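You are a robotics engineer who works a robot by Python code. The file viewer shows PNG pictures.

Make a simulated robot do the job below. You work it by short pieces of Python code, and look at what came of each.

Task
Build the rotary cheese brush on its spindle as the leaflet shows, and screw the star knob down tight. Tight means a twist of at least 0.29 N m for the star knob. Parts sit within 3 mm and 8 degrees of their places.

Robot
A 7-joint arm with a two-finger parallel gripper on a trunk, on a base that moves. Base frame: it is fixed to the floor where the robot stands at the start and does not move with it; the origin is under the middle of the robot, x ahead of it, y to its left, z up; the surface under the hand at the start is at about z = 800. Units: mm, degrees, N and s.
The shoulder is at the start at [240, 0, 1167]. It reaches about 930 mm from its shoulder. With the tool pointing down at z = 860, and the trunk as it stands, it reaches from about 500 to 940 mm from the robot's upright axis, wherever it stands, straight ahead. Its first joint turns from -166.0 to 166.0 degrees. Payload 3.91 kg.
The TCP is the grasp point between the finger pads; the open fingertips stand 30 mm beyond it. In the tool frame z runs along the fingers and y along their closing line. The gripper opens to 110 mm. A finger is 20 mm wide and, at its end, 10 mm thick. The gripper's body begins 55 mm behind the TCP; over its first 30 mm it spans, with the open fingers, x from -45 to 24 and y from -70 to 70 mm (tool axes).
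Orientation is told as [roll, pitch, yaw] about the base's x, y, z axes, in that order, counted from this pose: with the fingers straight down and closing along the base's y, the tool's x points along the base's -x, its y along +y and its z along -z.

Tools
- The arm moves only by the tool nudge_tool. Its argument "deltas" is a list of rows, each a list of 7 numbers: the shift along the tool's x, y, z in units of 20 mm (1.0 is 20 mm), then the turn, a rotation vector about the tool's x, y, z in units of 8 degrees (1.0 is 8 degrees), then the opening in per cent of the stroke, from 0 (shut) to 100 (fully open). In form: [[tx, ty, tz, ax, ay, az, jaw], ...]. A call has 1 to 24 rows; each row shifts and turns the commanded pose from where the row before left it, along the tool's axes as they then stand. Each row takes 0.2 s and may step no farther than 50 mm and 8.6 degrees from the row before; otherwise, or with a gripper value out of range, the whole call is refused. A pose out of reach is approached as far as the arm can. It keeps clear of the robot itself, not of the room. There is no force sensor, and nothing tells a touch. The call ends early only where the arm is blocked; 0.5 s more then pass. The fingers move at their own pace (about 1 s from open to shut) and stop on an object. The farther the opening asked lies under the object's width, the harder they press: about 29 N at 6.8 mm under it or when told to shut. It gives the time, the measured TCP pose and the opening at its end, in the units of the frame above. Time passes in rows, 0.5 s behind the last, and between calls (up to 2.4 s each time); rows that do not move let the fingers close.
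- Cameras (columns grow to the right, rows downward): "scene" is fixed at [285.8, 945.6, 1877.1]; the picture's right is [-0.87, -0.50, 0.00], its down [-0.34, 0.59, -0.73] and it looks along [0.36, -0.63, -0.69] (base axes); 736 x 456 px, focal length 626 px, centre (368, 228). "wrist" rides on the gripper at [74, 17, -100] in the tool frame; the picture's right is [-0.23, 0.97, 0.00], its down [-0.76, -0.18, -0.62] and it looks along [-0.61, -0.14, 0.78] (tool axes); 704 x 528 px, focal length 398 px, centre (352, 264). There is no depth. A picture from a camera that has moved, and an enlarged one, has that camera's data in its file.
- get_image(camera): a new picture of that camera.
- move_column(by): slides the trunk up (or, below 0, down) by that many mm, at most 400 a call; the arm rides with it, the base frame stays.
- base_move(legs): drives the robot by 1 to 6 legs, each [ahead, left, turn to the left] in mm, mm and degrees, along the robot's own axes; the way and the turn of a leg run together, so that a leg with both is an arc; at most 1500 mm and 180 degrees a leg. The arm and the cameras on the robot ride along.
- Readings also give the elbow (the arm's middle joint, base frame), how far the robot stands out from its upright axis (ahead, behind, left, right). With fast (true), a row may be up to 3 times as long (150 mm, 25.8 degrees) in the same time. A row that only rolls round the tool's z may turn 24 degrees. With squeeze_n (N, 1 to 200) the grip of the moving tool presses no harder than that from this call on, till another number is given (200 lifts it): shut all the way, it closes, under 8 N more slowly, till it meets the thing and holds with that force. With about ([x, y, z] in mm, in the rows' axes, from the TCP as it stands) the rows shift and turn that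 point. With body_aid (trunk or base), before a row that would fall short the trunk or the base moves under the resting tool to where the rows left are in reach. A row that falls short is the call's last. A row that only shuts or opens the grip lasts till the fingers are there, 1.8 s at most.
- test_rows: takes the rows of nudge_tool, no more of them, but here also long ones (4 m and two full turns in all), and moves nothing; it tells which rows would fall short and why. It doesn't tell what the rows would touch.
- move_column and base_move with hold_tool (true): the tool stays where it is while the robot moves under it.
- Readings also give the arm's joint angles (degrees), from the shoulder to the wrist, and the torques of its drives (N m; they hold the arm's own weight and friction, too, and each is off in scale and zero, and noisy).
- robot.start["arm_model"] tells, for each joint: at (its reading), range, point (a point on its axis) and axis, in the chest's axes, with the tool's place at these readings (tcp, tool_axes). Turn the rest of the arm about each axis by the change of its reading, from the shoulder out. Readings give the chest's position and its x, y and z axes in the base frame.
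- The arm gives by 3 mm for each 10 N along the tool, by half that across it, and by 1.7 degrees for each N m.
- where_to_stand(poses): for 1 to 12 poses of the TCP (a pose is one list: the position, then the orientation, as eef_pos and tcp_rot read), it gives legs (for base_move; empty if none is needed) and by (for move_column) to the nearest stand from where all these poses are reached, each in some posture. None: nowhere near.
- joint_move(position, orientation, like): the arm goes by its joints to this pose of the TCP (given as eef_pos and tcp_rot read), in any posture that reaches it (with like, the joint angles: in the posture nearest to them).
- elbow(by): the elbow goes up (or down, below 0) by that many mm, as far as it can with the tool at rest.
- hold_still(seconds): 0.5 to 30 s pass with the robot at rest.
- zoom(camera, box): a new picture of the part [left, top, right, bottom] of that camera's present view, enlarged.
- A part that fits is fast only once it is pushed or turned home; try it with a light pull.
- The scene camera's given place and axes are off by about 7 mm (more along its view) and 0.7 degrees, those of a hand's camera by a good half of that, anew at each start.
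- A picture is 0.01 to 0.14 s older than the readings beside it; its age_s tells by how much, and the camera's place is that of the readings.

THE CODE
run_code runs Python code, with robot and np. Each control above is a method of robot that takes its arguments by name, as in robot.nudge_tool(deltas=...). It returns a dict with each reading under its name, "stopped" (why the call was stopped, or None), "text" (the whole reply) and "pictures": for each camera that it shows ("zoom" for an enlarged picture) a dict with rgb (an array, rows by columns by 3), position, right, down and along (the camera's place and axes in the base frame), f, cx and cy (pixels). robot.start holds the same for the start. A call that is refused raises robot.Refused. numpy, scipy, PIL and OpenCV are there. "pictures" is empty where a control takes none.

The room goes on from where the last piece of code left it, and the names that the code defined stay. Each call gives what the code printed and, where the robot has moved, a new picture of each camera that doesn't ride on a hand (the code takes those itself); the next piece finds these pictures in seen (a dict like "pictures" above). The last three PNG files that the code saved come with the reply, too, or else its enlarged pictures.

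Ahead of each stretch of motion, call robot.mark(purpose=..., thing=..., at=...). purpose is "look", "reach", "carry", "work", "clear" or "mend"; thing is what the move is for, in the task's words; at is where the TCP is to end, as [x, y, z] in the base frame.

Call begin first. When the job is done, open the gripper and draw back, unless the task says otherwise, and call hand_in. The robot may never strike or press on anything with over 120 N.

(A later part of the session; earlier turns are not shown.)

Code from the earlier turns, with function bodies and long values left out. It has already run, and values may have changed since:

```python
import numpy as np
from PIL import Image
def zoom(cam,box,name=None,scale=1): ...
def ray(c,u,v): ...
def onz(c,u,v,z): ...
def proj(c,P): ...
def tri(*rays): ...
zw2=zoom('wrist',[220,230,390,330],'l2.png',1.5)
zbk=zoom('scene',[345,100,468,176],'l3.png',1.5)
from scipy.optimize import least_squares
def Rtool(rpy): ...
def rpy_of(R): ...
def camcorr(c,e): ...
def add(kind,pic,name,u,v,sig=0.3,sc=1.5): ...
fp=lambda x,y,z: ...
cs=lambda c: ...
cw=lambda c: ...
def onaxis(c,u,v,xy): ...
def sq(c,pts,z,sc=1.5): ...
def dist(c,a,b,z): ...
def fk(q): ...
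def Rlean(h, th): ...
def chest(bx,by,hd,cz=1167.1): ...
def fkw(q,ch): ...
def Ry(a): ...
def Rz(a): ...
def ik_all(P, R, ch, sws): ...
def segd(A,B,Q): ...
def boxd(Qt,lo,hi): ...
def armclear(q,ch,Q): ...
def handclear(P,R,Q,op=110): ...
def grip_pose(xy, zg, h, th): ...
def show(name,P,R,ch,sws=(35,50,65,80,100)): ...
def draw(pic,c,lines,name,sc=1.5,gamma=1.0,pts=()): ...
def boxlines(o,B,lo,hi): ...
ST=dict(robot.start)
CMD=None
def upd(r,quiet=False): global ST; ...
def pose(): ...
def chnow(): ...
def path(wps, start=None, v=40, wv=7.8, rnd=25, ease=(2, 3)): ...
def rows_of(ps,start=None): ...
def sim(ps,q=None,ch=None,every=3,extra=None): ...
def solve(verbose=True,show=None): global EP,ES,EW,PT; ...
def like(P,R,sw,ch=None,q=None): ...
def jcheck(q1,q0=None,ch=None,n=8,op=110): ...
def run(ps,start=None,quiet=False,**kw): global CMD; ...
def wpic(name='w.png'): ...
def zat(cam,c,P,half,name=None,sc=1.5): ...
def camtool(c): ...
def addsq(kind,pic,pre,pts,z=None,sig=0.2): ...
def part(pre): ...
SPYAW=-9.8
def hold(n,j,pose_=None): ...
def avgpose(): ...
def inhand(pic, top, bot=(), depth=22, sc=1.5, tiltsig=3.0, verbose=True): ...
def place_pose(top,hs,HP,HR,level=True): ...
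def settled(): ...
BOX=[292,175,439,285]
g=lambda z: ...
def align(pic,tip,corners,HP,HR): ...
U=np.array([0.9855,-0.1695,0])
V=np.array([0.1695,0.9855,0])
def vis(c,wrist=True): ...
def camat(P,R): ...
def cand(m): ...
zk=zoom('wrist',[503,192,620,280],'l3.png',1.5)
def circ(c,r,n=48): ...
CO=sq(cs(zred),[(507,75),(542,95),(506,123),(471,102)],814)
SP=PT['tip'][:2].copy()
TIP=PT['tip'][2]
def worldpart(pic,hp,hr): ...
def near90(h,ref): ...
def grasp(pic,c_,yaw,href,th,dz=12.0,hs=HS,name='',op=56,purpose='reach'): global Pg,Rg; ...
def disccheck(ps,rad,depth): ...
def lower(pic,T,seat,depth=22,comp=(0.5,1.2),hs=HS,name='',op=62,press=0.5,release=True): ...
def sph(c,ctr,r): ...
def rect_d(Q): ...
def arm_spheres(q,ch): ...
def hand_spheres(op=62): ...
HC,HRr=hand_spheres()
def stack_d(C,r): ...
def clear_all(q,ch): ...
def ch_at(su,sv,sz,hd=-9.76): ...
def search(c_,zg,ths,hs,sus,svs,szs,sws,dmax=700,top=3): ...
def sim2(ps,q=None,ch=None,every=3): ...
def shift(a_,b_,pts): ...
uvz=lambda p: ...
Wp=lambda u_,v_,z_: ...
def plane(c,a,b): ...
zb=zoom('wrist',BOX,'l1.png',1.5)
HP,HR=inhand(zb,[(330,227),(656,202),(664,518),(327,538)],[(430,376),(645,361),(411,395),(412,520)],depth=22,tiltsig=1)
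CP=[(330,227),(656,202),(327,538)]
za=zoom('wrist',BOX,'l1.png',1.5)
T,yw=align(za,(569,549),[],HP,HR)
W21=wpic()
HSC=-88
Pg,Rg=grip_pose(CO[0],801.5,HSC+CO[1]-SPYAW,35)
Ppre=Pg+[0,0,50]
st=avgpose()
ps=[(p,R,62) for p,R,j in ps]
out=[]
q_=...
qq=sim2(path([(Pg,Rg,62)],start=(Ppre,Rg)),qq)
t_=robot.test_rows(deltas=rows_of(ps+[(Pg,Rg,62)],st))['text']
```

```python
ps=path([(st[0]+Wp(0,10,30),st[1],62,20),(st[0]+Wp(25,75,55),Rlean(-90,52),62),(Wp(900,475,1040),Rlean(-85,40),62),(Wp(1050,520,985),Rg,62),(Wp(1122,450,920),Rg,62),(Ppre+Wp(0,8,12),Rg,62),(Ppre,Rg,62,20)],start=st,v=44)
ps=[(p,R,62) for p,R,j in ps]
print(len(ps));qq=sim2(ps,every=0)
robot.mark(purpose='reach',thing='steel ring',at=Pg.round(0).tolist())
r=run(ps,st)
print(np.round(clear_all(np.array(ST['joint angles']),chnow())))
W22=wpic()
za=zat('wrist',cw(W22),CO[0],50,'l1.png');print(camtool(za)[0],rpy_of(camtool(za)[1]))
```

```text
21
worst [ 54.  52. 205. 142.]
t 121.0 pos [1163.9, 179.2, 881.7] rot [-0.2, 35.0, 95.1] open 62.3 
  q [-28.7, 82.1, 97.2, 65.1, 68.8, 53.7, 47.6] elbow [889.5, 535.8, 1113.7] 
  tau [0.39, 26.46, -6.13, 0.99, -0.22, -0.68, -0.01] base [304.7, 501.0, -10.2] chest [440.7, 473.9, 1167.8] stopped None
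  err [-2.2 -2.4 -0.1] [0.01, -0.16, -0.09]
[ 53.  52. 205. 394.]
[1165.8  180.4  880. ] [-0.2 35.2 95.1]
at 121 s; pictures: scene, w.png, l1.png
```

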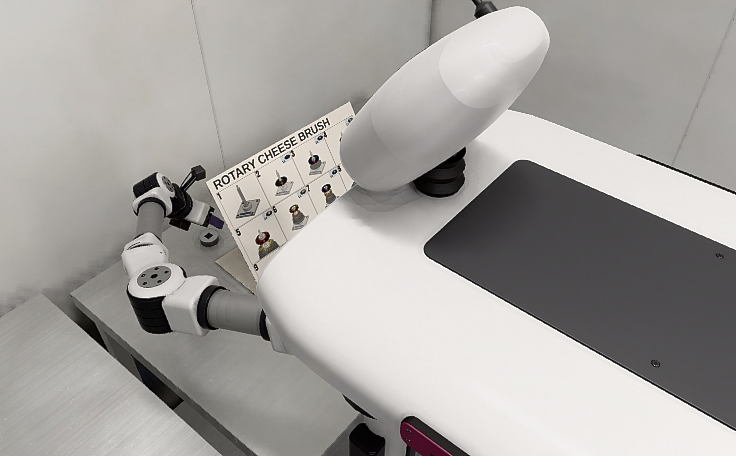

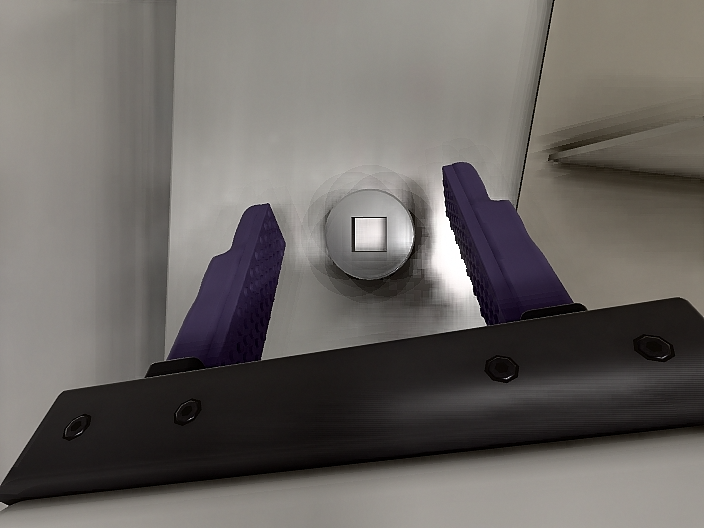

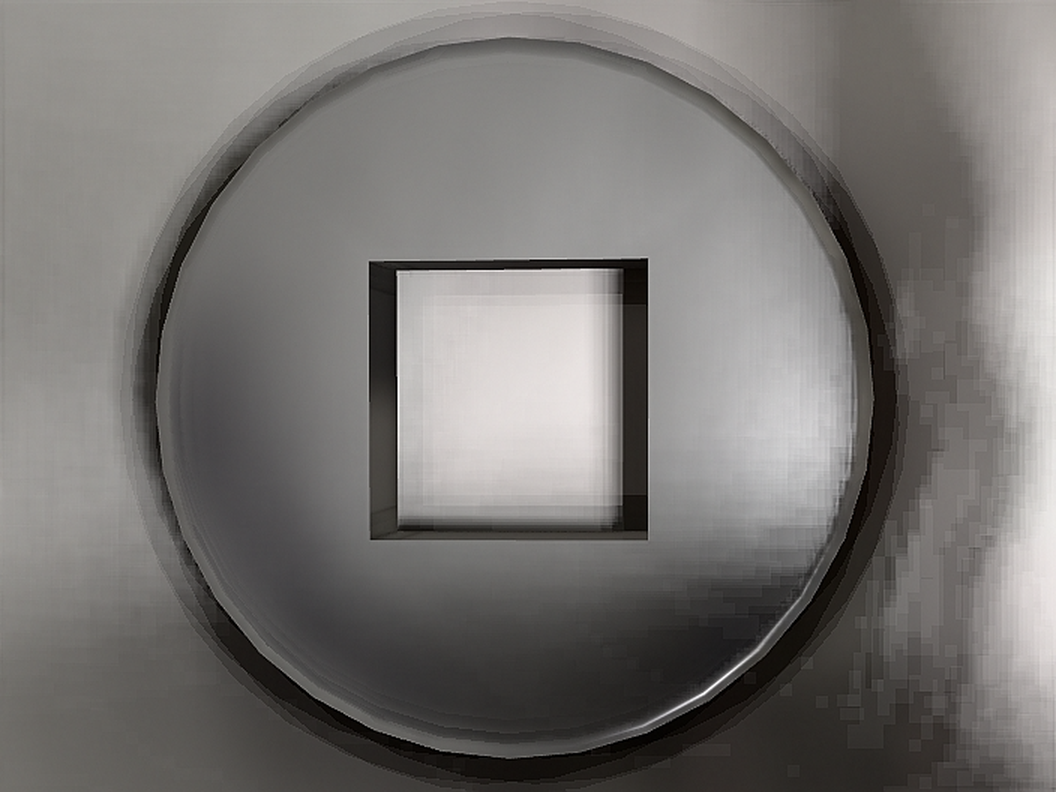

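```python
hp,hr=inhand(za,[(369,261),(648,258),(648,540),(370,539)],[(420,269),(610,267),(397,290),(398,510),(420,530),(620,531)],depth=12.5,tiltsig=0.3)
c_,y_=worldpart(za,hp,hr)
print('brace tip',uvz(onz(cw(W22),550,157,803)))
hd=np.radians(HSC+y_-SPYAW); c2=c_-0.5*np.array([np.cos(hd),np.sin(hd),0])
r=grasp(za,c2,y_,-85,35,dz=12.0,hs=HSC,name='steel ring')
zb=zoom('wrist',BOX,'l1.png',1.5);print(camtool(zb)[0])
```

```text
hub top [1168.33  172.77  811.71] tilt [-0.15  0.36] yaw -5.31 in tool [-33.02  -1.59  60.3 ] rms 0.52
brace tip (1041, 326, 803)
t 123.5 pos [1165.5, 179.8, 832.5] rot [-0.2, 35.0, 96.4] open 42.6 
  q [-27.4, 77.9, 98.6, 61.6, 70.1, 50.7, 49.6] elbow [882.9, 526.8, 1085.3] 
  tau [0.88, 26.67, -5.59, 0.6, -0.18, -0.46, 0.0] base [304.7, 501.0, -10.2] chest [440.7, 473.9, 1167.8] stopped None
  err [-1.8 -2.1  2.5] [0.02, -0.16, 0.02]
[1165.5  181.2  831.3]
at 124 s; pictures: scene, l1.png
```

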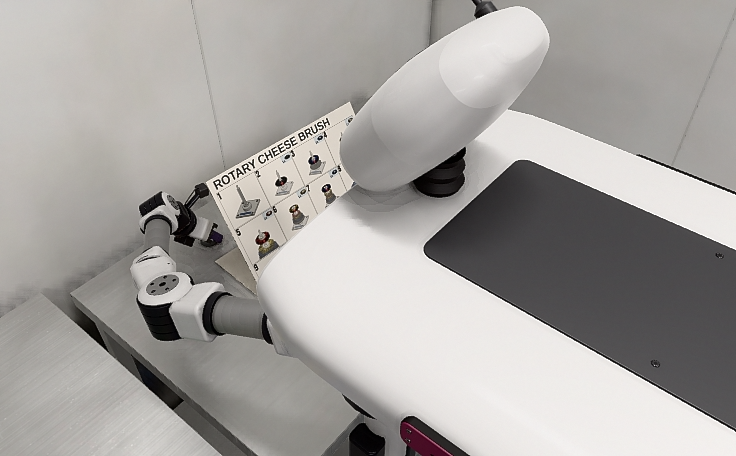

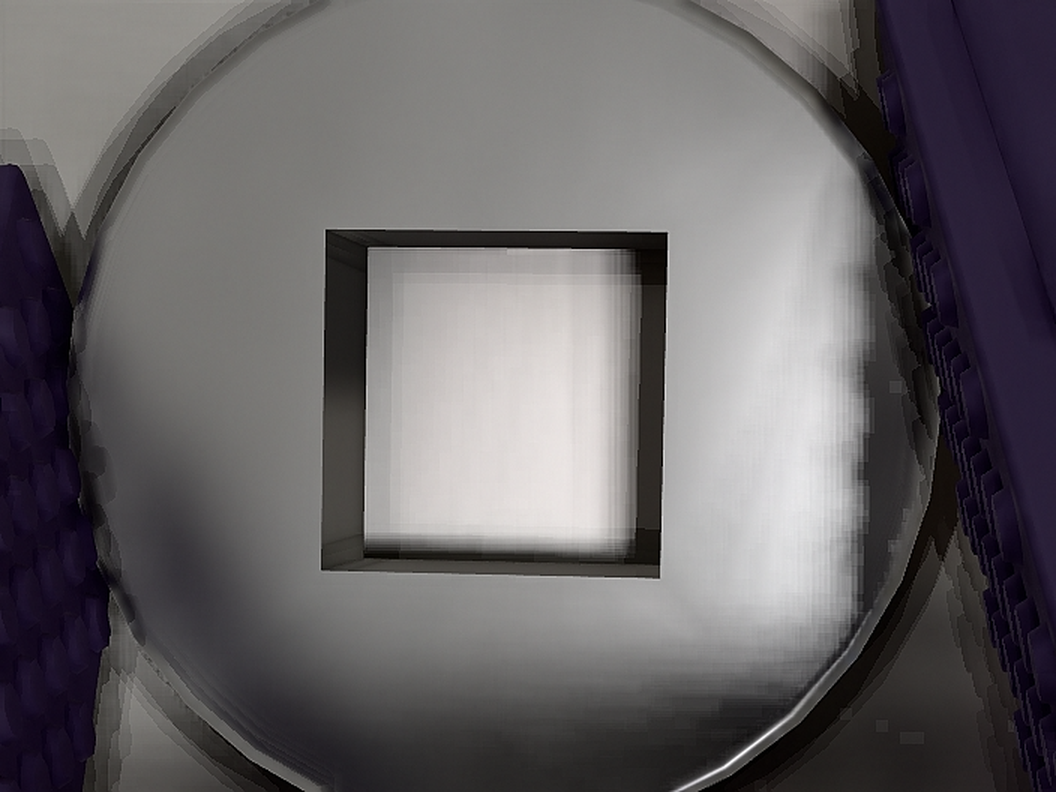

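```python
HP,HR=inhand(zb,[(326,229),(668,232),(660,578),(321,570)],[(385,247),(620,249),(367,265),(364,540),(385,559),(620,562)],depth=14,tiltsig=1)
print('engagement',(camtool(zb)[1]@(HP-[-10,0,30]))[2])
Pa,Ra=place_pose([*SP,TIP+14+7],HSC,HP,HR);print(Pa,rpy_of(Ra))
st=(CMD[0]+[-1.2,-1,1],CMD[1])
ps=path([(st[0]+Wp(0,6,28),st[1],0,18),(Wp(1118,455,895),st[1],0),(Wp(1040,520,935),st[1],0),(Wp(890,470,1010),Ra,0),(Pa+Wp(35,65,16),Ra,0),(Pa+[0,0,11],Ra,0,25),(Pa,Ra,0,10)],start=st,v=42,wv=6)
ps=[(p,R,0) for p,R,j in ps]
print(len(ps));qq=sim2(ps,every=4);disccheck(ps,22,14)
q_=np.array(ST['joint angles']);out=[]
for p in ps:
    q_=sim([p],q_,every=0);out.append(uvz(fkw(q_,chnow())[2][3]))
print(out[::2])
t_=robot.test_rows(deltas=rows_of(ps,st))['text'];print(t_)
```

```text
hub top [1166.68  172.72  813.37] tilt [-0.22 -0.03] yaw -5.24 in tool [-3.33 -0.17 19.58] rms 0.32
engagement 12.361972190067853
[ 716.9   16.9 1055. ] [-0.1 35.  91.8]
24
3 [1174.  242.  887.] [-35.  82.  97.  67.  68.  56.  51.] dq 4 el [ 877.  575. 1115.] arm-leaf,hand-leaf,table,stack [105.  64. 209. 405.] 
7 [1080.  331.  951.] [-57.  89.  96.  97.  68.  56.  43.] dq 8 el [ 809.  697. 1159.] arm-leaf,hand-leaf,table,stack [182.  64. 274. 445.] 
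11 [ 942.  292. 1014.] [-65.  98.  92. 124.  70.  51.  26.] dq 6 el [ 772.  729. 1217.] arm-leaf,hand-leaf,table,stack [215.  51. 327. 388.] 
15 [ 839.  168. 1047.] [-49. 110.  90. 134.  80.  42.  -9.] dq 9 el [ 826.  639. 1291.] arm-leaf,hand-leaf,table,stack [242. 119. 349. 282.] 
19 [ 748.   56. 1069.] [-25. 119.  90. 132.  90.  41. -39.] dq 5 el [ 853.  502. 1342.] arm-leaf,hand-leaf,table,stack [307. 182. 364. 227.] 
23 [ 717.   17. 1055.] [-14. 119.  94. 130.  96.  41. -49.] dq 1 el [ 856.  444. 1342.] arm-leaf,hand-leaf,table,stack [318. 191. 365. 196.] 
worst [ 64.  50. 160. 196.]
(to axis, over tip, to leaflet) [(457, -211, 193), (460, -197, 185), (471, -179, 175), (488, -161, 164), (494, -145, 148), (490, -130, 128), (481, -114, 111), (458, -97, 85), (428, -80, 59), (398, -62, 47), (368, -46, 54), (333, -34, 66), (294, -25, 83), (253, -17, 102), (213, -9, 121), (173, -1, 140), (132, 7, 158), (92, 15, 177), (56, 21, 193), (28, 21, 203), (4, 20, 210), (-15, 16, 215), (-22, 10, 214), (-22, 7, 213)]
[(783, 669, 1089), (777, 692, 1106), (749, 745, 1124), (700, 805, 1146), (663, 836, 1173), (636, 852, 1202), (651, 837, 1234), (687, 798, 1272), (723, 738, 1309), (748, 668, 1336), (761, 614, 1345), (767, 584, 1344)]
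every row is in reach
at 124 s; pictures: scene
```

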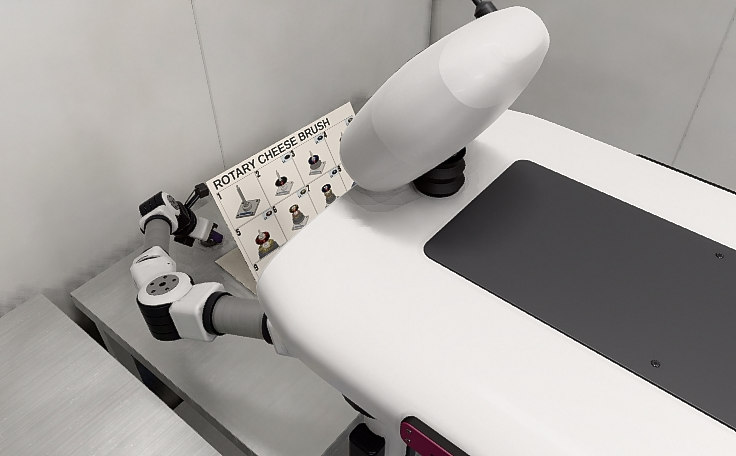

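```python
robot.mark(purpose='carry',thing='steel ring',at=[717,17,1018])
ps=path([(st[0]+Wp(0,6,24),st[1],0,15),(Wp(1118,455,880),st[1],0,28)],start=st)
ps=[(p,R,0) for p,R,j in ps]
r=run(ps,st)
zc=zoom('wrist',BOX,'l2.png',1.5);CP=[(326,229),(668,232),(321,570)];sh=shift(zb,zc,CP);print(sh)
assert r['opening']>42 and np.median(np.abs(sh))<1.0
st=avgpose()
ps=path([(Wp(1040,522,930),st[1],0),(Wp(890,470,1010),Ra,0),(Pa+Wp(35,65,16),Ra,0),(Pa+[0,0,11],Ra,0,25),(Pa,Ra,0,10)],start=st,v=35,wv=6)
ps=[(p,R,0) for p,R,j in ps]
qq=sim2(ps,every=0)
r=run(ps,st)
za=zoom('wrist',BOX,'l1.png',1.5)
print(camtool(za)[0],rpy_of(camtool(za)[1]),proj(cw(za),PT['tip'])*1.5,shift(zb,za,CP))
```

```text
t 125.3 pos [1179.8, 256.6, 883.3] rot [-0.1, 35.0, 96.4] open 42.6 
  q [-36.3, 81.5, 96.1, 65.8, 67.6, 56.9, 53.2] elbow [876.1, 580.1, 1111.1] 
  tau [1.34, 27.08, -6.2, 0.7, -0.37, -0.6, -0.08] base [304.7, 501.0, -10.2] chest [440.8, 473.9, 1167.8] stopped None
  err [ 0.9 -2.3  3.3] [0.01, -0.08, -0.04]
[[-0.1, -0.16], [0.19, -0.09], [-0.01, 0.2]]
worst [125.  51. 210. 196.]
t 130.5 pos [716.5, 17.5, 1054.0] rot [0.0, 34.9, 92.3] open 42.6 
  q [-15.1, 108.4, 88.9, 129.9, 100.1, 52.4, -46.7] elbow [882.5, 450.3, 1284.8] 
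  tau [0.41, 15.45, -6.11, -1.65, 0.7, -0.85, -0.04] base [304.7, 501.0, -10.2] chest [440.7, 473.8, 1168.0] stopped None
  err [-0.4  0.6 -1. ] [0.05, 0.09, 0.43]
[ 717.7   18.6 1053.8] [ 0.1 35.  92.3] [537.1 374.4] [[-0.08, -0.04], [0.44, 0.01], [0.03, 0.18]]
at 130 s; pictures: scene, l2.png, l1.png
```

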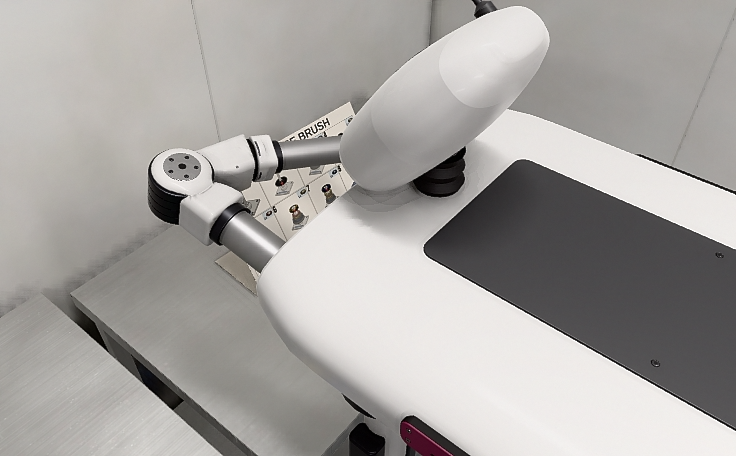

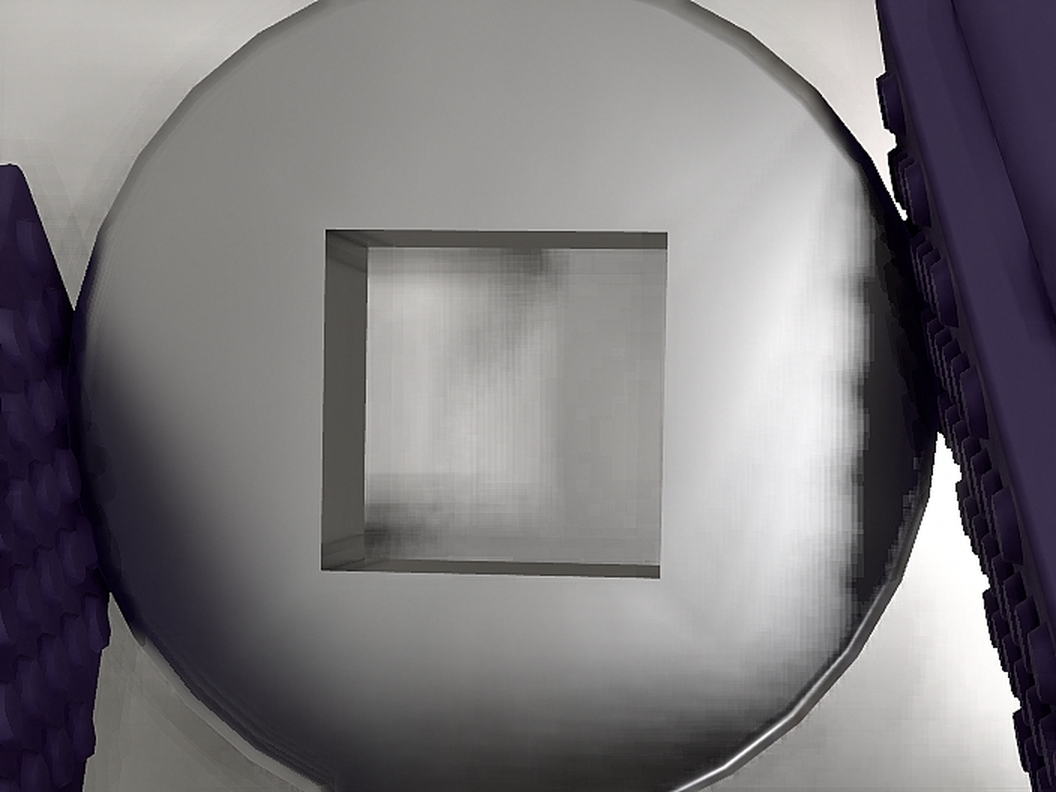

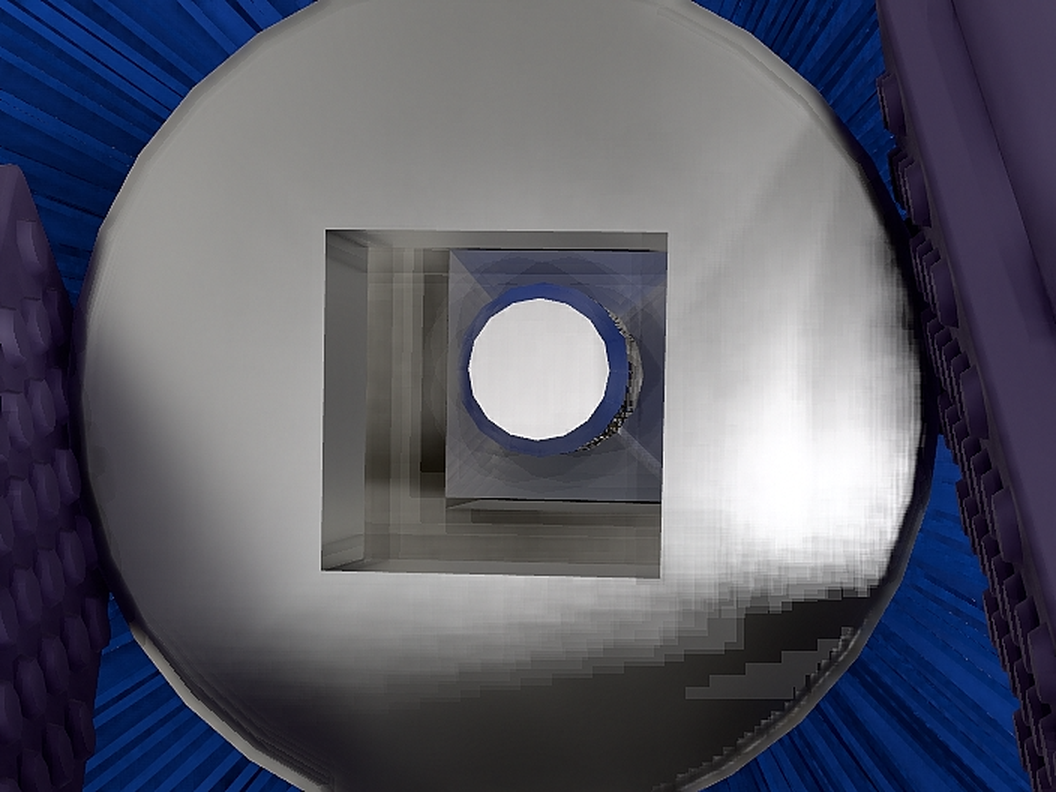

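```python
T,yw=align(za,(539,369),[(449,251),(445,497)],HP,HR)
r=lower(za,T,986,depth=14.5,hs=HSC,name='steel ring',press=0.3,comp=(0,0))
W23=wpic();print(camtool(W23)[0])
zb=zoom('wrist',BOX,'l1.png',1.5)
```

```text
tip [ 717.25    8.1  1016.07] hub top [ 718.14   10.07 1035.89] hub axis [0.004, 0.0, 1.0] yaw spindle -9.46544954510928 hub -9.492847908527636 side 15.861629510921684 cam above tip [-13.35   5.46 161.61]
descent 38.4 camera over tip at end 125.9
t 132.5 pos [716.6, 15.3, 1019.6] rot [-0.3, 34.9, 91.5] open 61.8 
  q [-13.5, 105.5, 93.9, 130.3, 107.0, 51.1, -49.0] elbow [889.0, 439.8, 1259.3] 
  tau [0.67, 15.9, -5.8, -1.11, 0.52, -0.6, -0.07] base [304.7, 501.0, -10.2] chest [440.8, 473.9, 1168.0] stopped None
  err [-0.2 -1.3  1.4] [0.06, -0.16, -0.2]
[ 717.9   16.8 1018.1]
at 133 s; pictures: scene, w.png, l1.png
```

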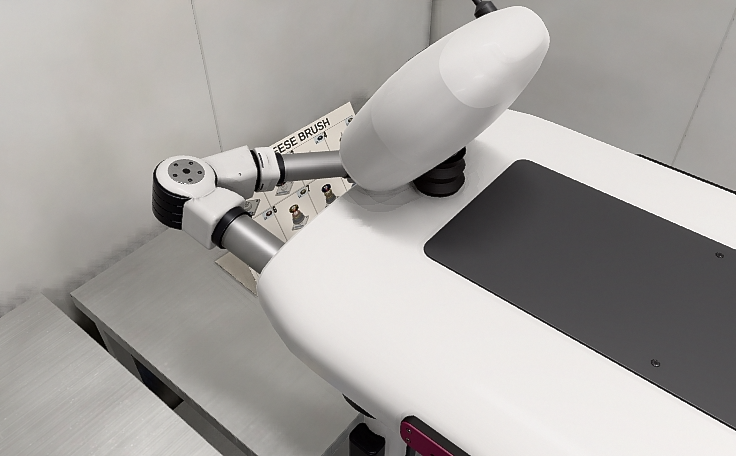

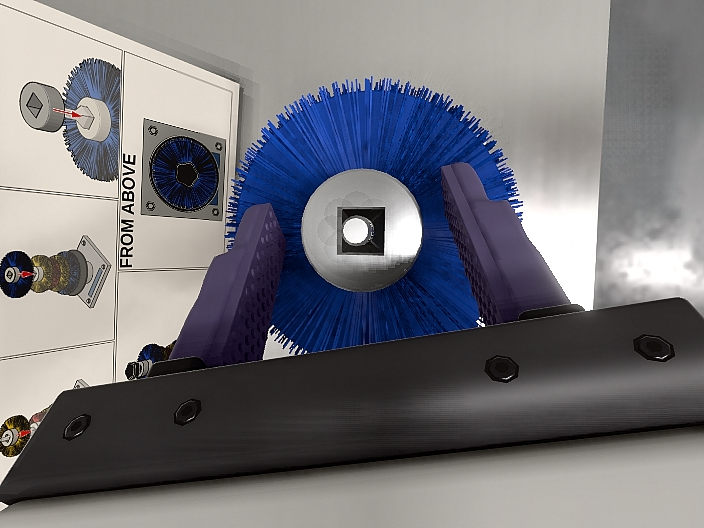

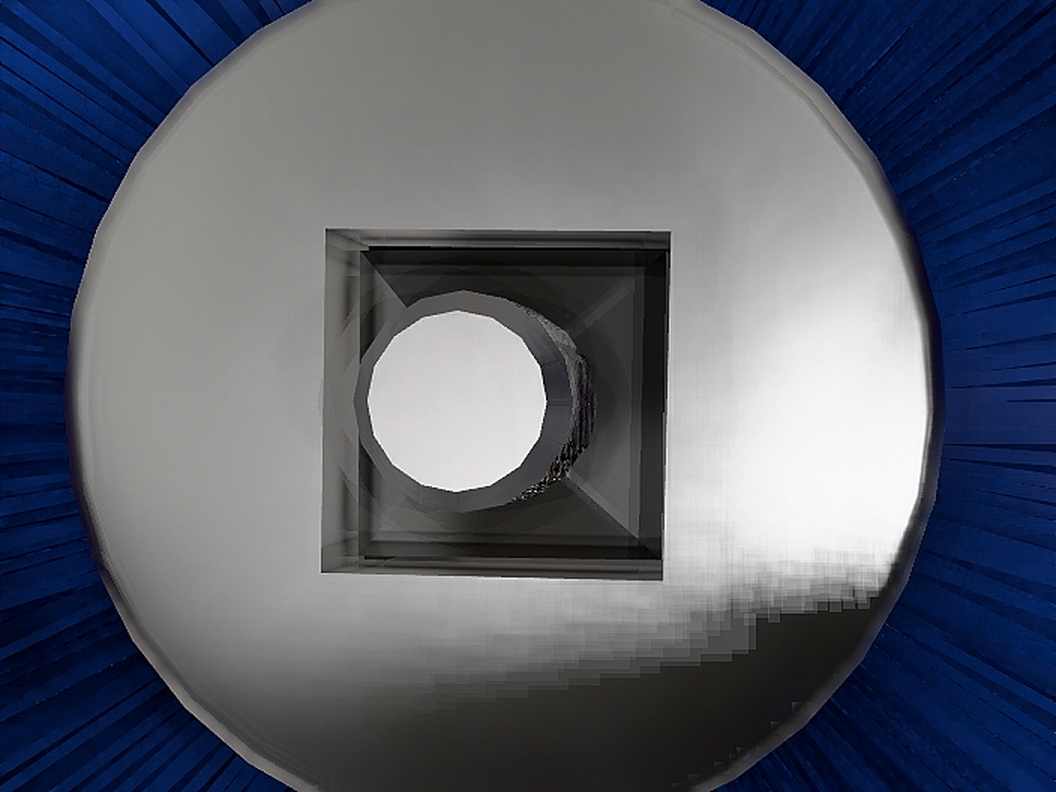

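```python
hp,hr=inhand(zb,[(326,228),(672,231),(663,580),(320,572)],[],depth=14,tiltsig=0.2)
ringtop=worldpart(zb,hp,hr)[0]
print('tip',onaxis(cw(zb),457/1.5,401/1.5,ringtop[:2]))
print('knob top centre',tri(ray(cs(zbk),817/1.5,208/1.5),ray(cw(zw2),187/1.5,349/1.5),ray(cw(zk),563/1.5,392/1.5)))
KZ=827
pts_=[(450,217),(560,218),(650,207),(700,250),(715,330),(765,415),(740,478),(660,525),(560,587),(500,575),(450,530),(370,490),(357,440),(385,350),(400,265)]
Q=np.array([onz(cw(zk),u/1.5,v/1.5,KZ) for u,v in pts_])
def starfit(Q):
    def f(x):
        d=Q[:,:2]-x[:2];a=np.arctan2(d[:,1],d[:,0]);return np.hypot(*d.T)-(x[2]+x[3]*np.cos(5*a)+x[4]*np.sin(5*a))
    s=least_squares(f,[*Q[:,:2].mean(0),20,1,0]);x=s.x
    print('centre',x[:2].round(2).tolist(),'r',round(x[2],2),'amp',round(np.hypot(x[3],x[4]),2),'lobe at',round(np.degrees(np.arctan2(x[4],x[3]))/5,1),'rms',round(s.fun.std(),2))
    return x[:2],np.degrees(np.arctan2(x[4],x[3]))/5
KC,KA=starfit(Q)
zkk=zoom('scene',[405,105,468,150])
im=(255*(zkk['rgb']/255.)**0.45).astype(np.uint8);Image.fromarray(im[100:380,200:560]).resize((1080,840),Image.LANCZOS).save('l1.png')
zl=zoom('scene',[255,255,320,300],'l2.png',1.5)
```

```text
hub top [ 718.11    8.44 1001.56] tilt [ 0.01 -0.02] yaw -10.22 in tool [-2.57  0.05 18.34] rms 0.34
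tip [ 718.1    8.5 1016.6]
knob top centre (array([ 883.4, -521.6,  828. ]), [1.1809410938866054, 1.1069930689395444, 0.3655897177117753])
centre [883.61, -521.56] r 20.07 amp 1.86 lobe at 10.4 rms 0.41
at 133 s; pictures: l1.png, l2.png
```

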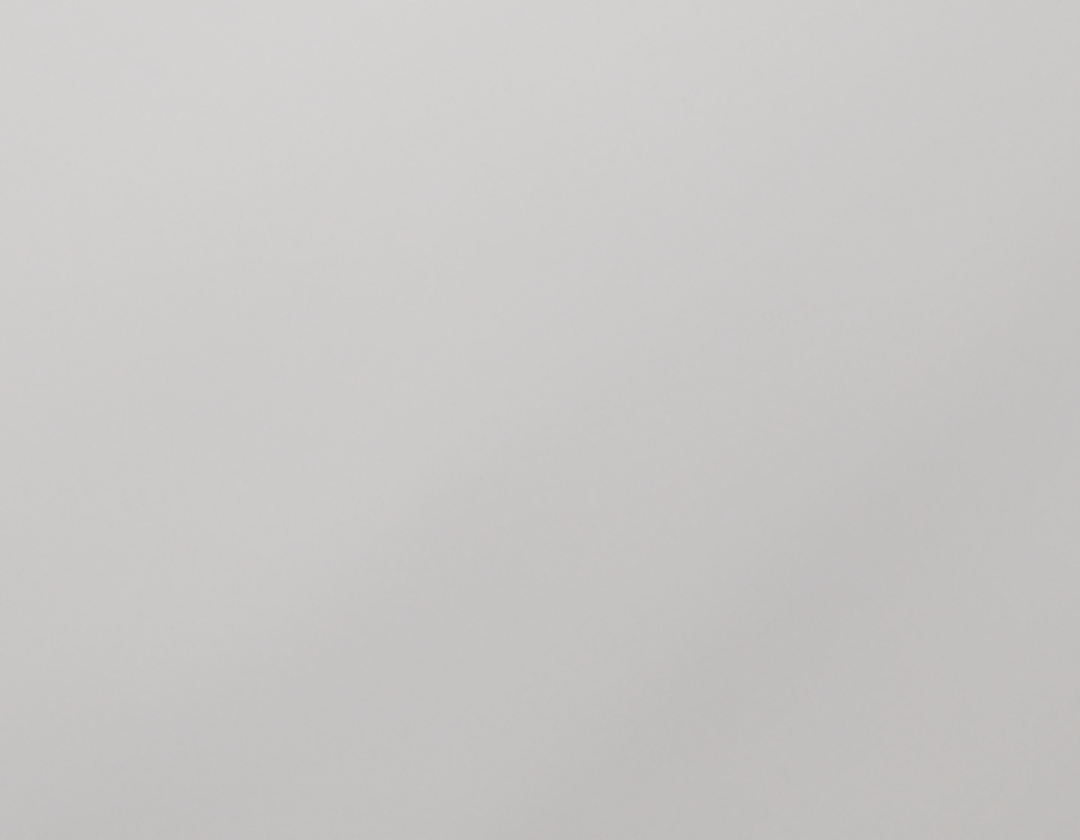

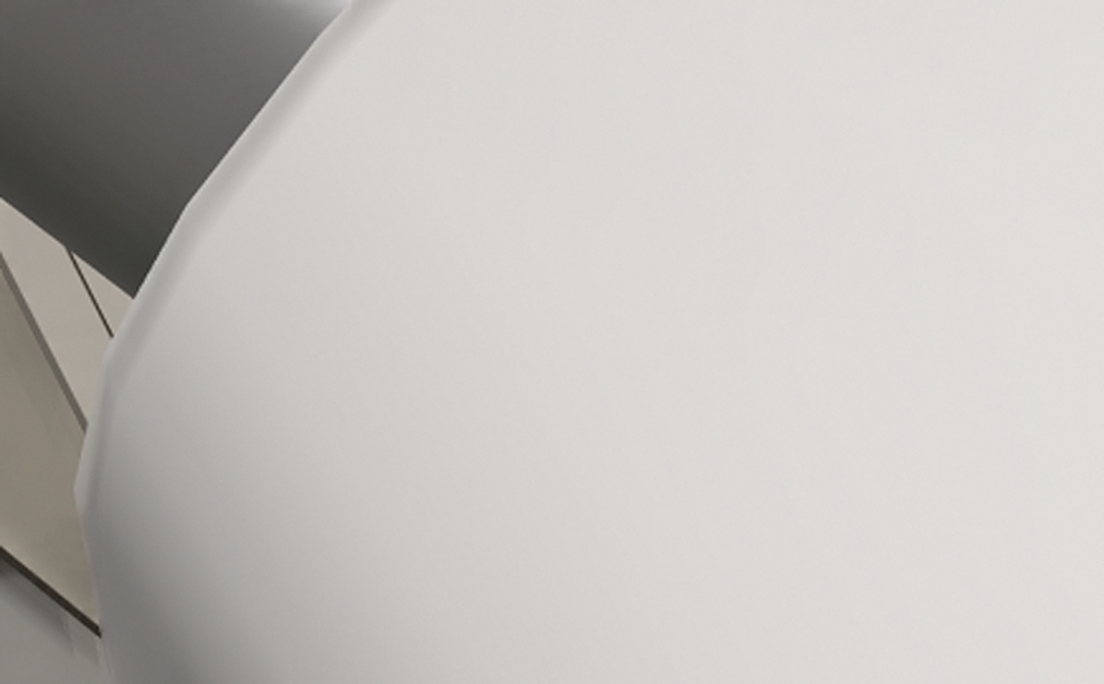

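```python
STK=1002
chK=ch_at(400,-60,1167)
for nm,P,h in (('knob',np.array([*KC,838]),28.4),('spindle',np.array([*SP,1045]),135)):
    for sw in (55,70,85):
        q=like(P,Rlean(h,0),sw,chK,[-40,105,90,100,90,80,-100])
        if q is not None: print(nm,sw,q.round(0),fkw(q,chK)[2][3].round(0),np.round(clear_all(q,chK)))
st=avgpose()
ps=path([(st[0]+[0,4,25],st[1],64,18),(st[0]+[0,0,70],Rlean(-75,25),68,30)],start=st)
ps=[(p,R,68) for p,R,j in ps]
robot.mark(purpose='clear',thing='steel ring',at=ps[-1][0].round(0).tolist())
r=run(ps,st)
q=np.array(ST['joint angles']);ch=chnow()
for t in np.linspace(0,1,8):
    c2=(ch[0]+t*Wp(-55,-605,0),ch[1]);P,R,_,_=fkw(q,c2);print(np.round(clear_all(q,c2)),round(stack_d(P+HC@R.T,HRr)))
```

```text
knob 55 [  3.  98. 126.  64.  65.  63. -96.] [ 729. -232. 1195.] [197. 294. 203. 180.]
knob 70 [ -1.  91. 113.  64.  79.  70. -99.] [ 735. -213. 1159.] [168. 294. 203. 141.]
knob 85 [ -3.  83. 100.  64.  92.  78. -99.] [ 735. -201. 1119.] [147. 294. 203. 110.]
spindle 70 [-100.  113.   86.  130. -111.  -78.    7.] [ 419.  203. 1312.] [302. 199. 410. 194.]
spindle 85 [ -98.  100.   80.  130. -104.  -91.    3.] [ 429.  226. 1235.] [301. 199. 404. 194.]
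t 134.2 pos [716.6, 15.5, 1087.0] rot [0.1, 24.8, 105.0] open 67.6 
  q [-8.6, 108.3, 82.0, 123.4, 90.3, 71.1, -54.7] elbow [877.6, 412.1, 1282.6] 
  tau [1.24, 16.97, -5.42, -2.09, 0.54, -0.43, 0.0] base [304.7, 501.0, -10.2] chest [441.1, 473.6, 1164.9] stopped None
  err [-0.6 -0.6 -1.8] [0.17, 0.14, -0.04]
[274. 208. 343. 228.] 43
[251. 208. 343. 216.] 52
[249. 211. 343. 224.] 96
[249. 241. 343. 204.] 171
[249. 292. 343. 179.] 237
[249. 354. 343. 174.] 312
[249. 417. 343. 190.] 392
[255. 488. 343. 218.] 472
at 134 s; pictures: scene
```

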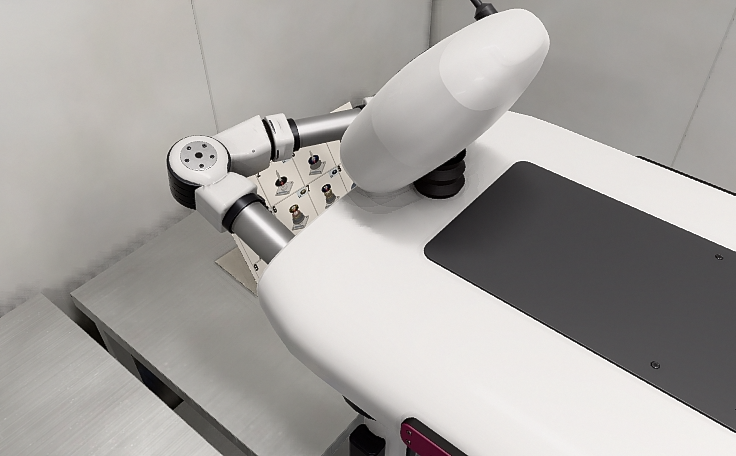

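```python
robot.mark(purpose='reach',thing='star knob',at=[884,-522,838])
r=upd(robot.base_move(legs=[[-51,-605,0]]))
b=np.array([*r['robot x, y, heading'][:2],0]);print('base uv',b@U,b@V)
W24=wpic()
zz=zoom('scene',[365,175,445,275])
draw(zz,cs(zz),[circ([*SP,1001],22),circ([*SP,986.3],22)],'l2.png',gamma=0.8)
zkk=zoom('scene',[405,105,468,150])
im=(255*(zkk['rgb']/255.)**0.45).astype(np.uint8);Image.fromarray(im[100:380,200:560]).resize((1080,840),Image.LANCZOS).save('l1.png')
```

```text
t 139.4 pos [561.2, -554.6, 1085.9] rot [0.1, 24.9, 105.0] open 67.6 
  q [-8.6, 108.3, 81.9, 123.5, 90.4, 71.0, -54.7] elbow [722.5, -163.6, 1285.4] 
  tau [0.79, 16.03, -5.89, -2.0, 0.51, -0.35, -0.01] base [144.9, -75.4, -10.3] chest [285.7, -97.3, 1165.4] stopped None
base uv 155.57925000000003 -49.74615000000001
at 139 s; pictures: scene, w.png, l2.png, l1.png
```

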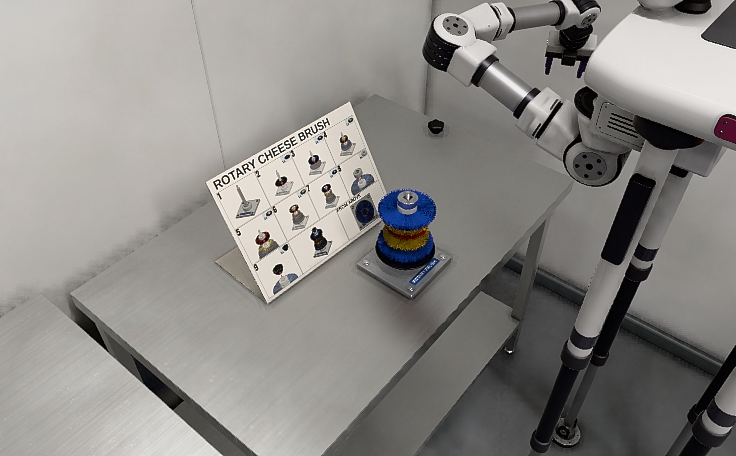

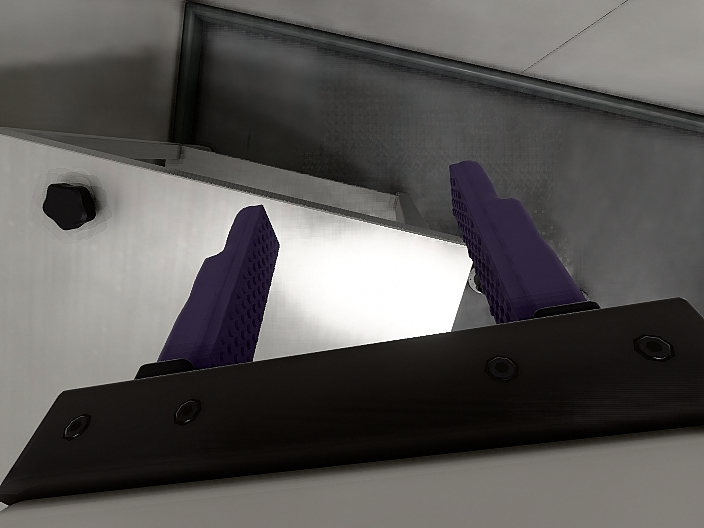

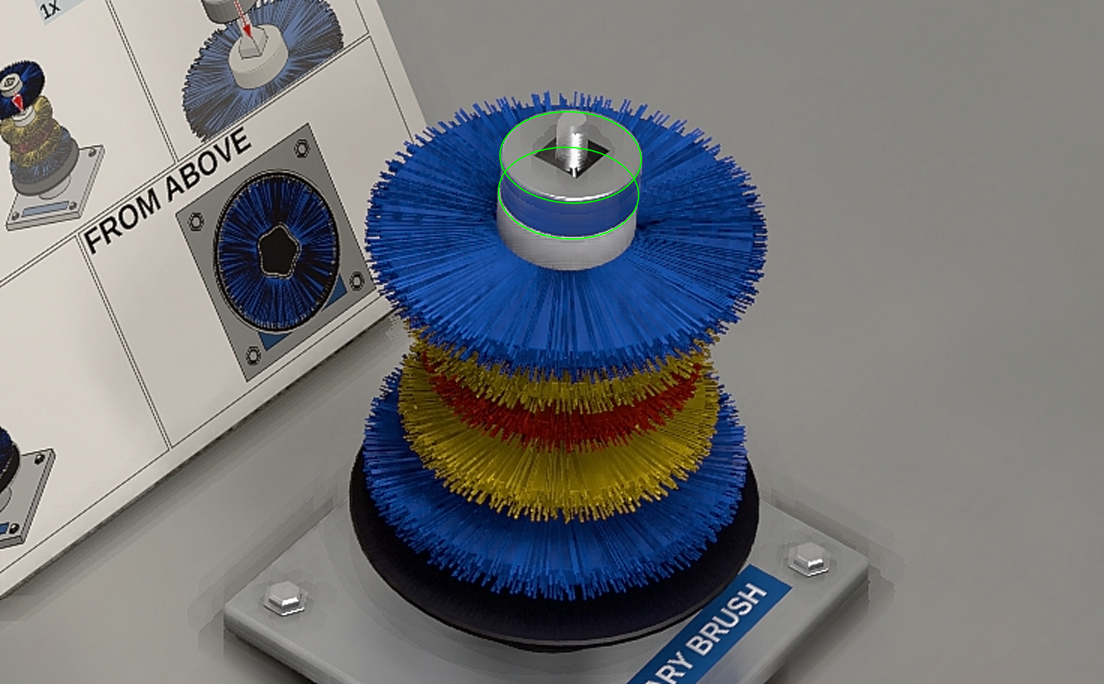

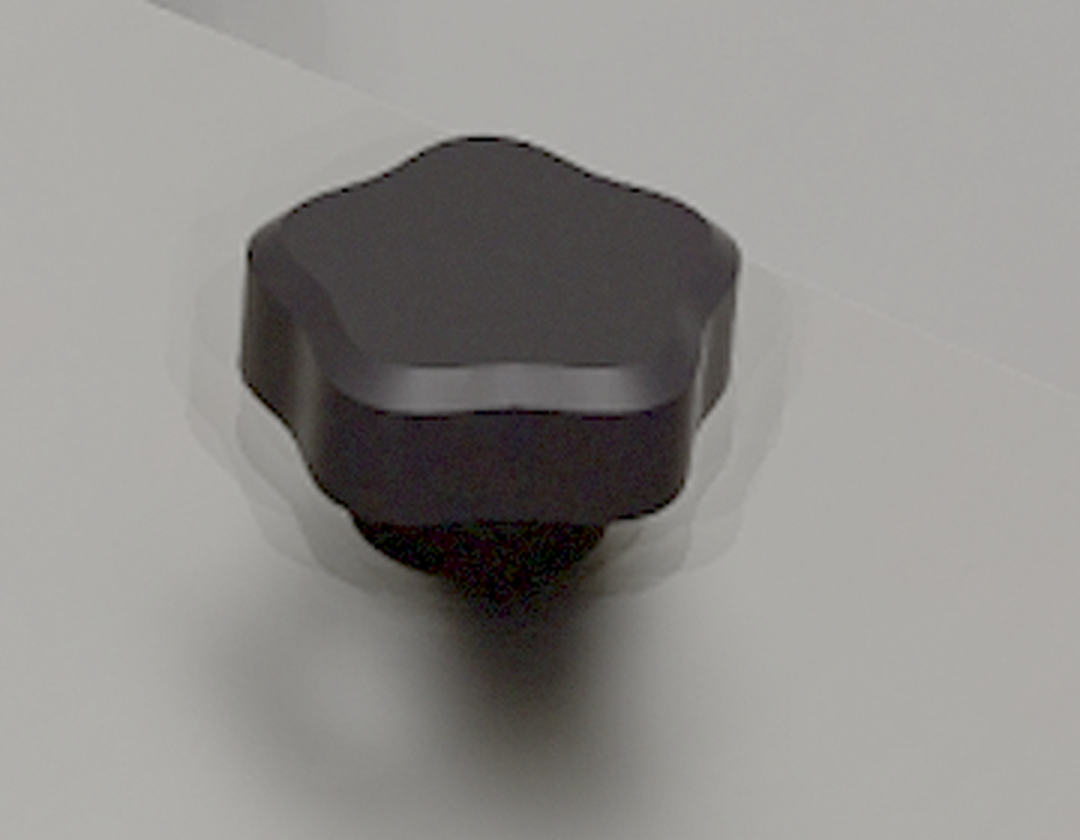

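```python
Rg=Rlean(28.4,0);Pg=np.array([*KC,838.]);Ppre=Pg+[0,0,55]
st=avgpose()
ps=path([(Ppre+[-60,-6,70],Rlean(10,3),68),(Ppre,Rg,68,25)],start=st,v=40,wv=8.3)
ps=[(p,R,68) for p,R,j in ps]
print(len(ps));qq=sim2(ps,every=4)
t_=robot.test_rows(deltas=rows_of(ps+[(Pg,Rg,68)],st))['text'];print(t_);assert t_.startswith('every')
r=run(ps,st)
W25=wpic()
za=zat('wrist',cw(W25),[*KC,825],70);print(camtool(za)[0],rpy_of(camtool(za)[1]))
def bright(z,name,gm=0.45,sc=1.5):
    Image.fromarray((255*(z['rgb']/255.)**gm).astype(np.uint8)).resize((int(z['rgb'].shape[1]*sc),int(z['rgb'].shape[0]*sc)),Image.LANCZOS).save(name)
bright(za,'l1.png')
```

```text
16
3 [ 640. -546. 1049.] [-11. 107.  88. 116.  90.  73. -69.] dq 4 el [ 729. -149. 1270.] arm-leaf,hand-leaf,table,stack [244. 413. 341. 204.] 
7 [ 739. -536. 1003.] [-10. 103.  96. 100.  87.  77. -84.] dq 5 el [ 735. -155. 1246.] arm-leaf,hand-leaf,table,stack [225. 349. 334. 184.] 
11 [ 832. -527.  952.] [ -5.  98. 101.  78.  83.  81. -95.] dq 5 el [ 737. -180. 1208.] arm-leaf,hand-leaf,table,stack [197. 307. 317. 161.] 
15 [ 884. -522.  893.] [  -2.   91.  104.   64.   83.   78. -100.] dq 2 el [ 736. -198. 1166.] arm-leaf,hand-leaf,table,stack [169. 292. 258. 138.] 
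worst [169. 292. 258. 138.]
every row is in reach
t 143.0 pos [879.8, -521.4, 892.9] rot [-0.1, -0.1, -151.8] open 67.6 
  q [-2.8, 91.7, 104.1, 65.2, 82.4, 78.1, -99.9] elbow [738.8, -196.6, 1167.5] 
  tau [0.45, 27.75, -5.52, -0.62, 0.23, -0.01, -0.08] base [144.8, -75.6, -10.3] chest [285.8, -97.5, 1165.3] stopped None
  err [-3.8  0.2 -0.1] [0.04, 0.14, -0.2]
[ 879.8 -522.2  893.6] [  -0.     0.1 -151.7]
at 143 s; pictures: scene, w.png, l1.png
```

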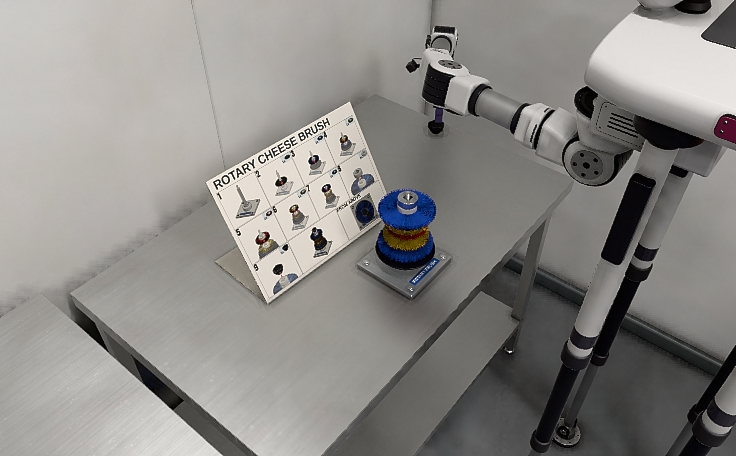

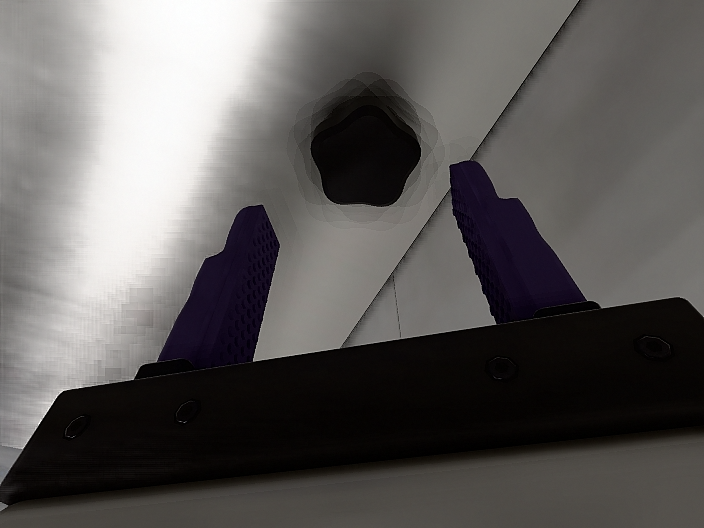

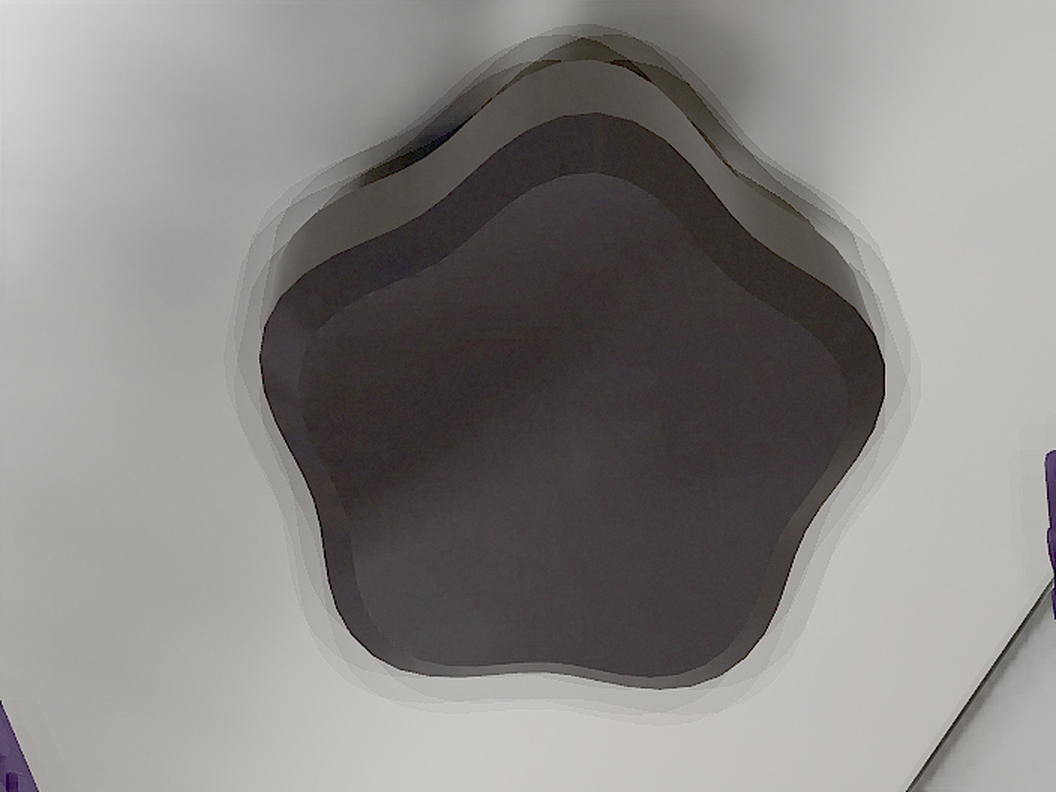

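```python
TOPP=[(590,173),(520,197),(470,238),(420,272),(350,303),(310,345),(299,390),(318,460),(345,520),(354,575),(368,625),(420,660),(540,662),(660,675),(735,640),(768,575),(790,520),(835,450),(848,395),(825,350),(770,305),(720,262),(665,203)]
OUTP=[(595,113),(520,135),(450,190),(390,235),(310,270),(270,315),(260,360),(280,425),(315,500),(327,570),(345,630),(400,670),(470,676),(540,672),(660,689),(745,658),(778,600),(805,535),(865,445),(885,380),(860,310),(790,263),(730,212),(680,150)]
c=cw(za)
for z_,pp in ((828,TOPP),(825,OUTP),(825.5,OUTP)):
    KCn,KAn=starfit(np.array([onz(c,u/1.5,v/1.5,z_) for u,v in pp]))
KCn,KAn=starfit(np.array([onz(c,u/1.5,v/1.5,828) for u,v in TOPP]))
p=onz(c,595/1.5,113/1.5,825);print('wall bottom',onaxis(c,585/1.5,59/1.5,p[:2]))
pc=proj(c,[*KCn,828]);print(tri(ray(c,*pc),ray(cs(zbk),817/1.5,208/1.5),ray(cw(zk),*proj(cw(zk),[*KC,827]))))
```

```text
centre [881.23, -525.32] r 20.12 amp 1.71 lobe at 11.5 rms 0.15
centre [881.32, -525.36] r 23.04 amp 2.1 lobe at 11.5 rms 0.11
centre [881.53, -525.28] r 22.97 amp 2.09 lobe at 11.5 rms 0.11
centre [881.23, -525.32] r 20.12 amp 1.71 lobe at 11.5 rms 0.15
wall bottom [ 905.7 -519.8  811.4]
(array([ 883.5, -522.7,  828.8]), [2.93306999695224, 1.4066376037257111, 1.7248375546099057])
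at 143 s; pictures: none, as the robot has not moved
```

```python
st=camtool(za)
Rg=Rlean(KAn+18,0);Pg=np.array([*KCn,838.])+1.2*Rg[:,1]
ps=path([(Pg+[0,0,22],Rg,64,22),(Pg,Rg,62,12)],start=st,rnd=15)
ps=[(p,R,64) for p,R,j in ps]+[(Pg,Rg,64),(Pg,Rg,0)]
robot.mark(purpose='reach',thing='star knob',at=Pg.round(0).tolist())
r=run(ps,st)
KB=[250,110,480,283]
zb=zoom('wrist',KB);print(camtool(zb)[0],rpy_of(camtool(zb)[1]));bright(zb,'l1.png')
```

```text
t 145.4 pos [885.0, -526.7, 837.2] rot [0.0, 0.0, -150.6] open 45.0 
  q [-0.1, 86.9, 106.3, 59.9, 84.3, 74.4, -99.2] elbow [732.7, -212.3, 1134.5] 
  tau [1.0, 27.52, -5.18, -0.56, 0.18, 0.13, 0.06] base [144.8, -75.6, -10.3] chest [285.9, -97.5, 1165.3] stopped None
  err [ 3.2 -0.3 -0.8] [0.0, 0.0, -0.08]
[ 883.5 -526.9  837.3] [  -0.     0.1 -150.6]
at 145 s; pictures: scene, l1.png
```

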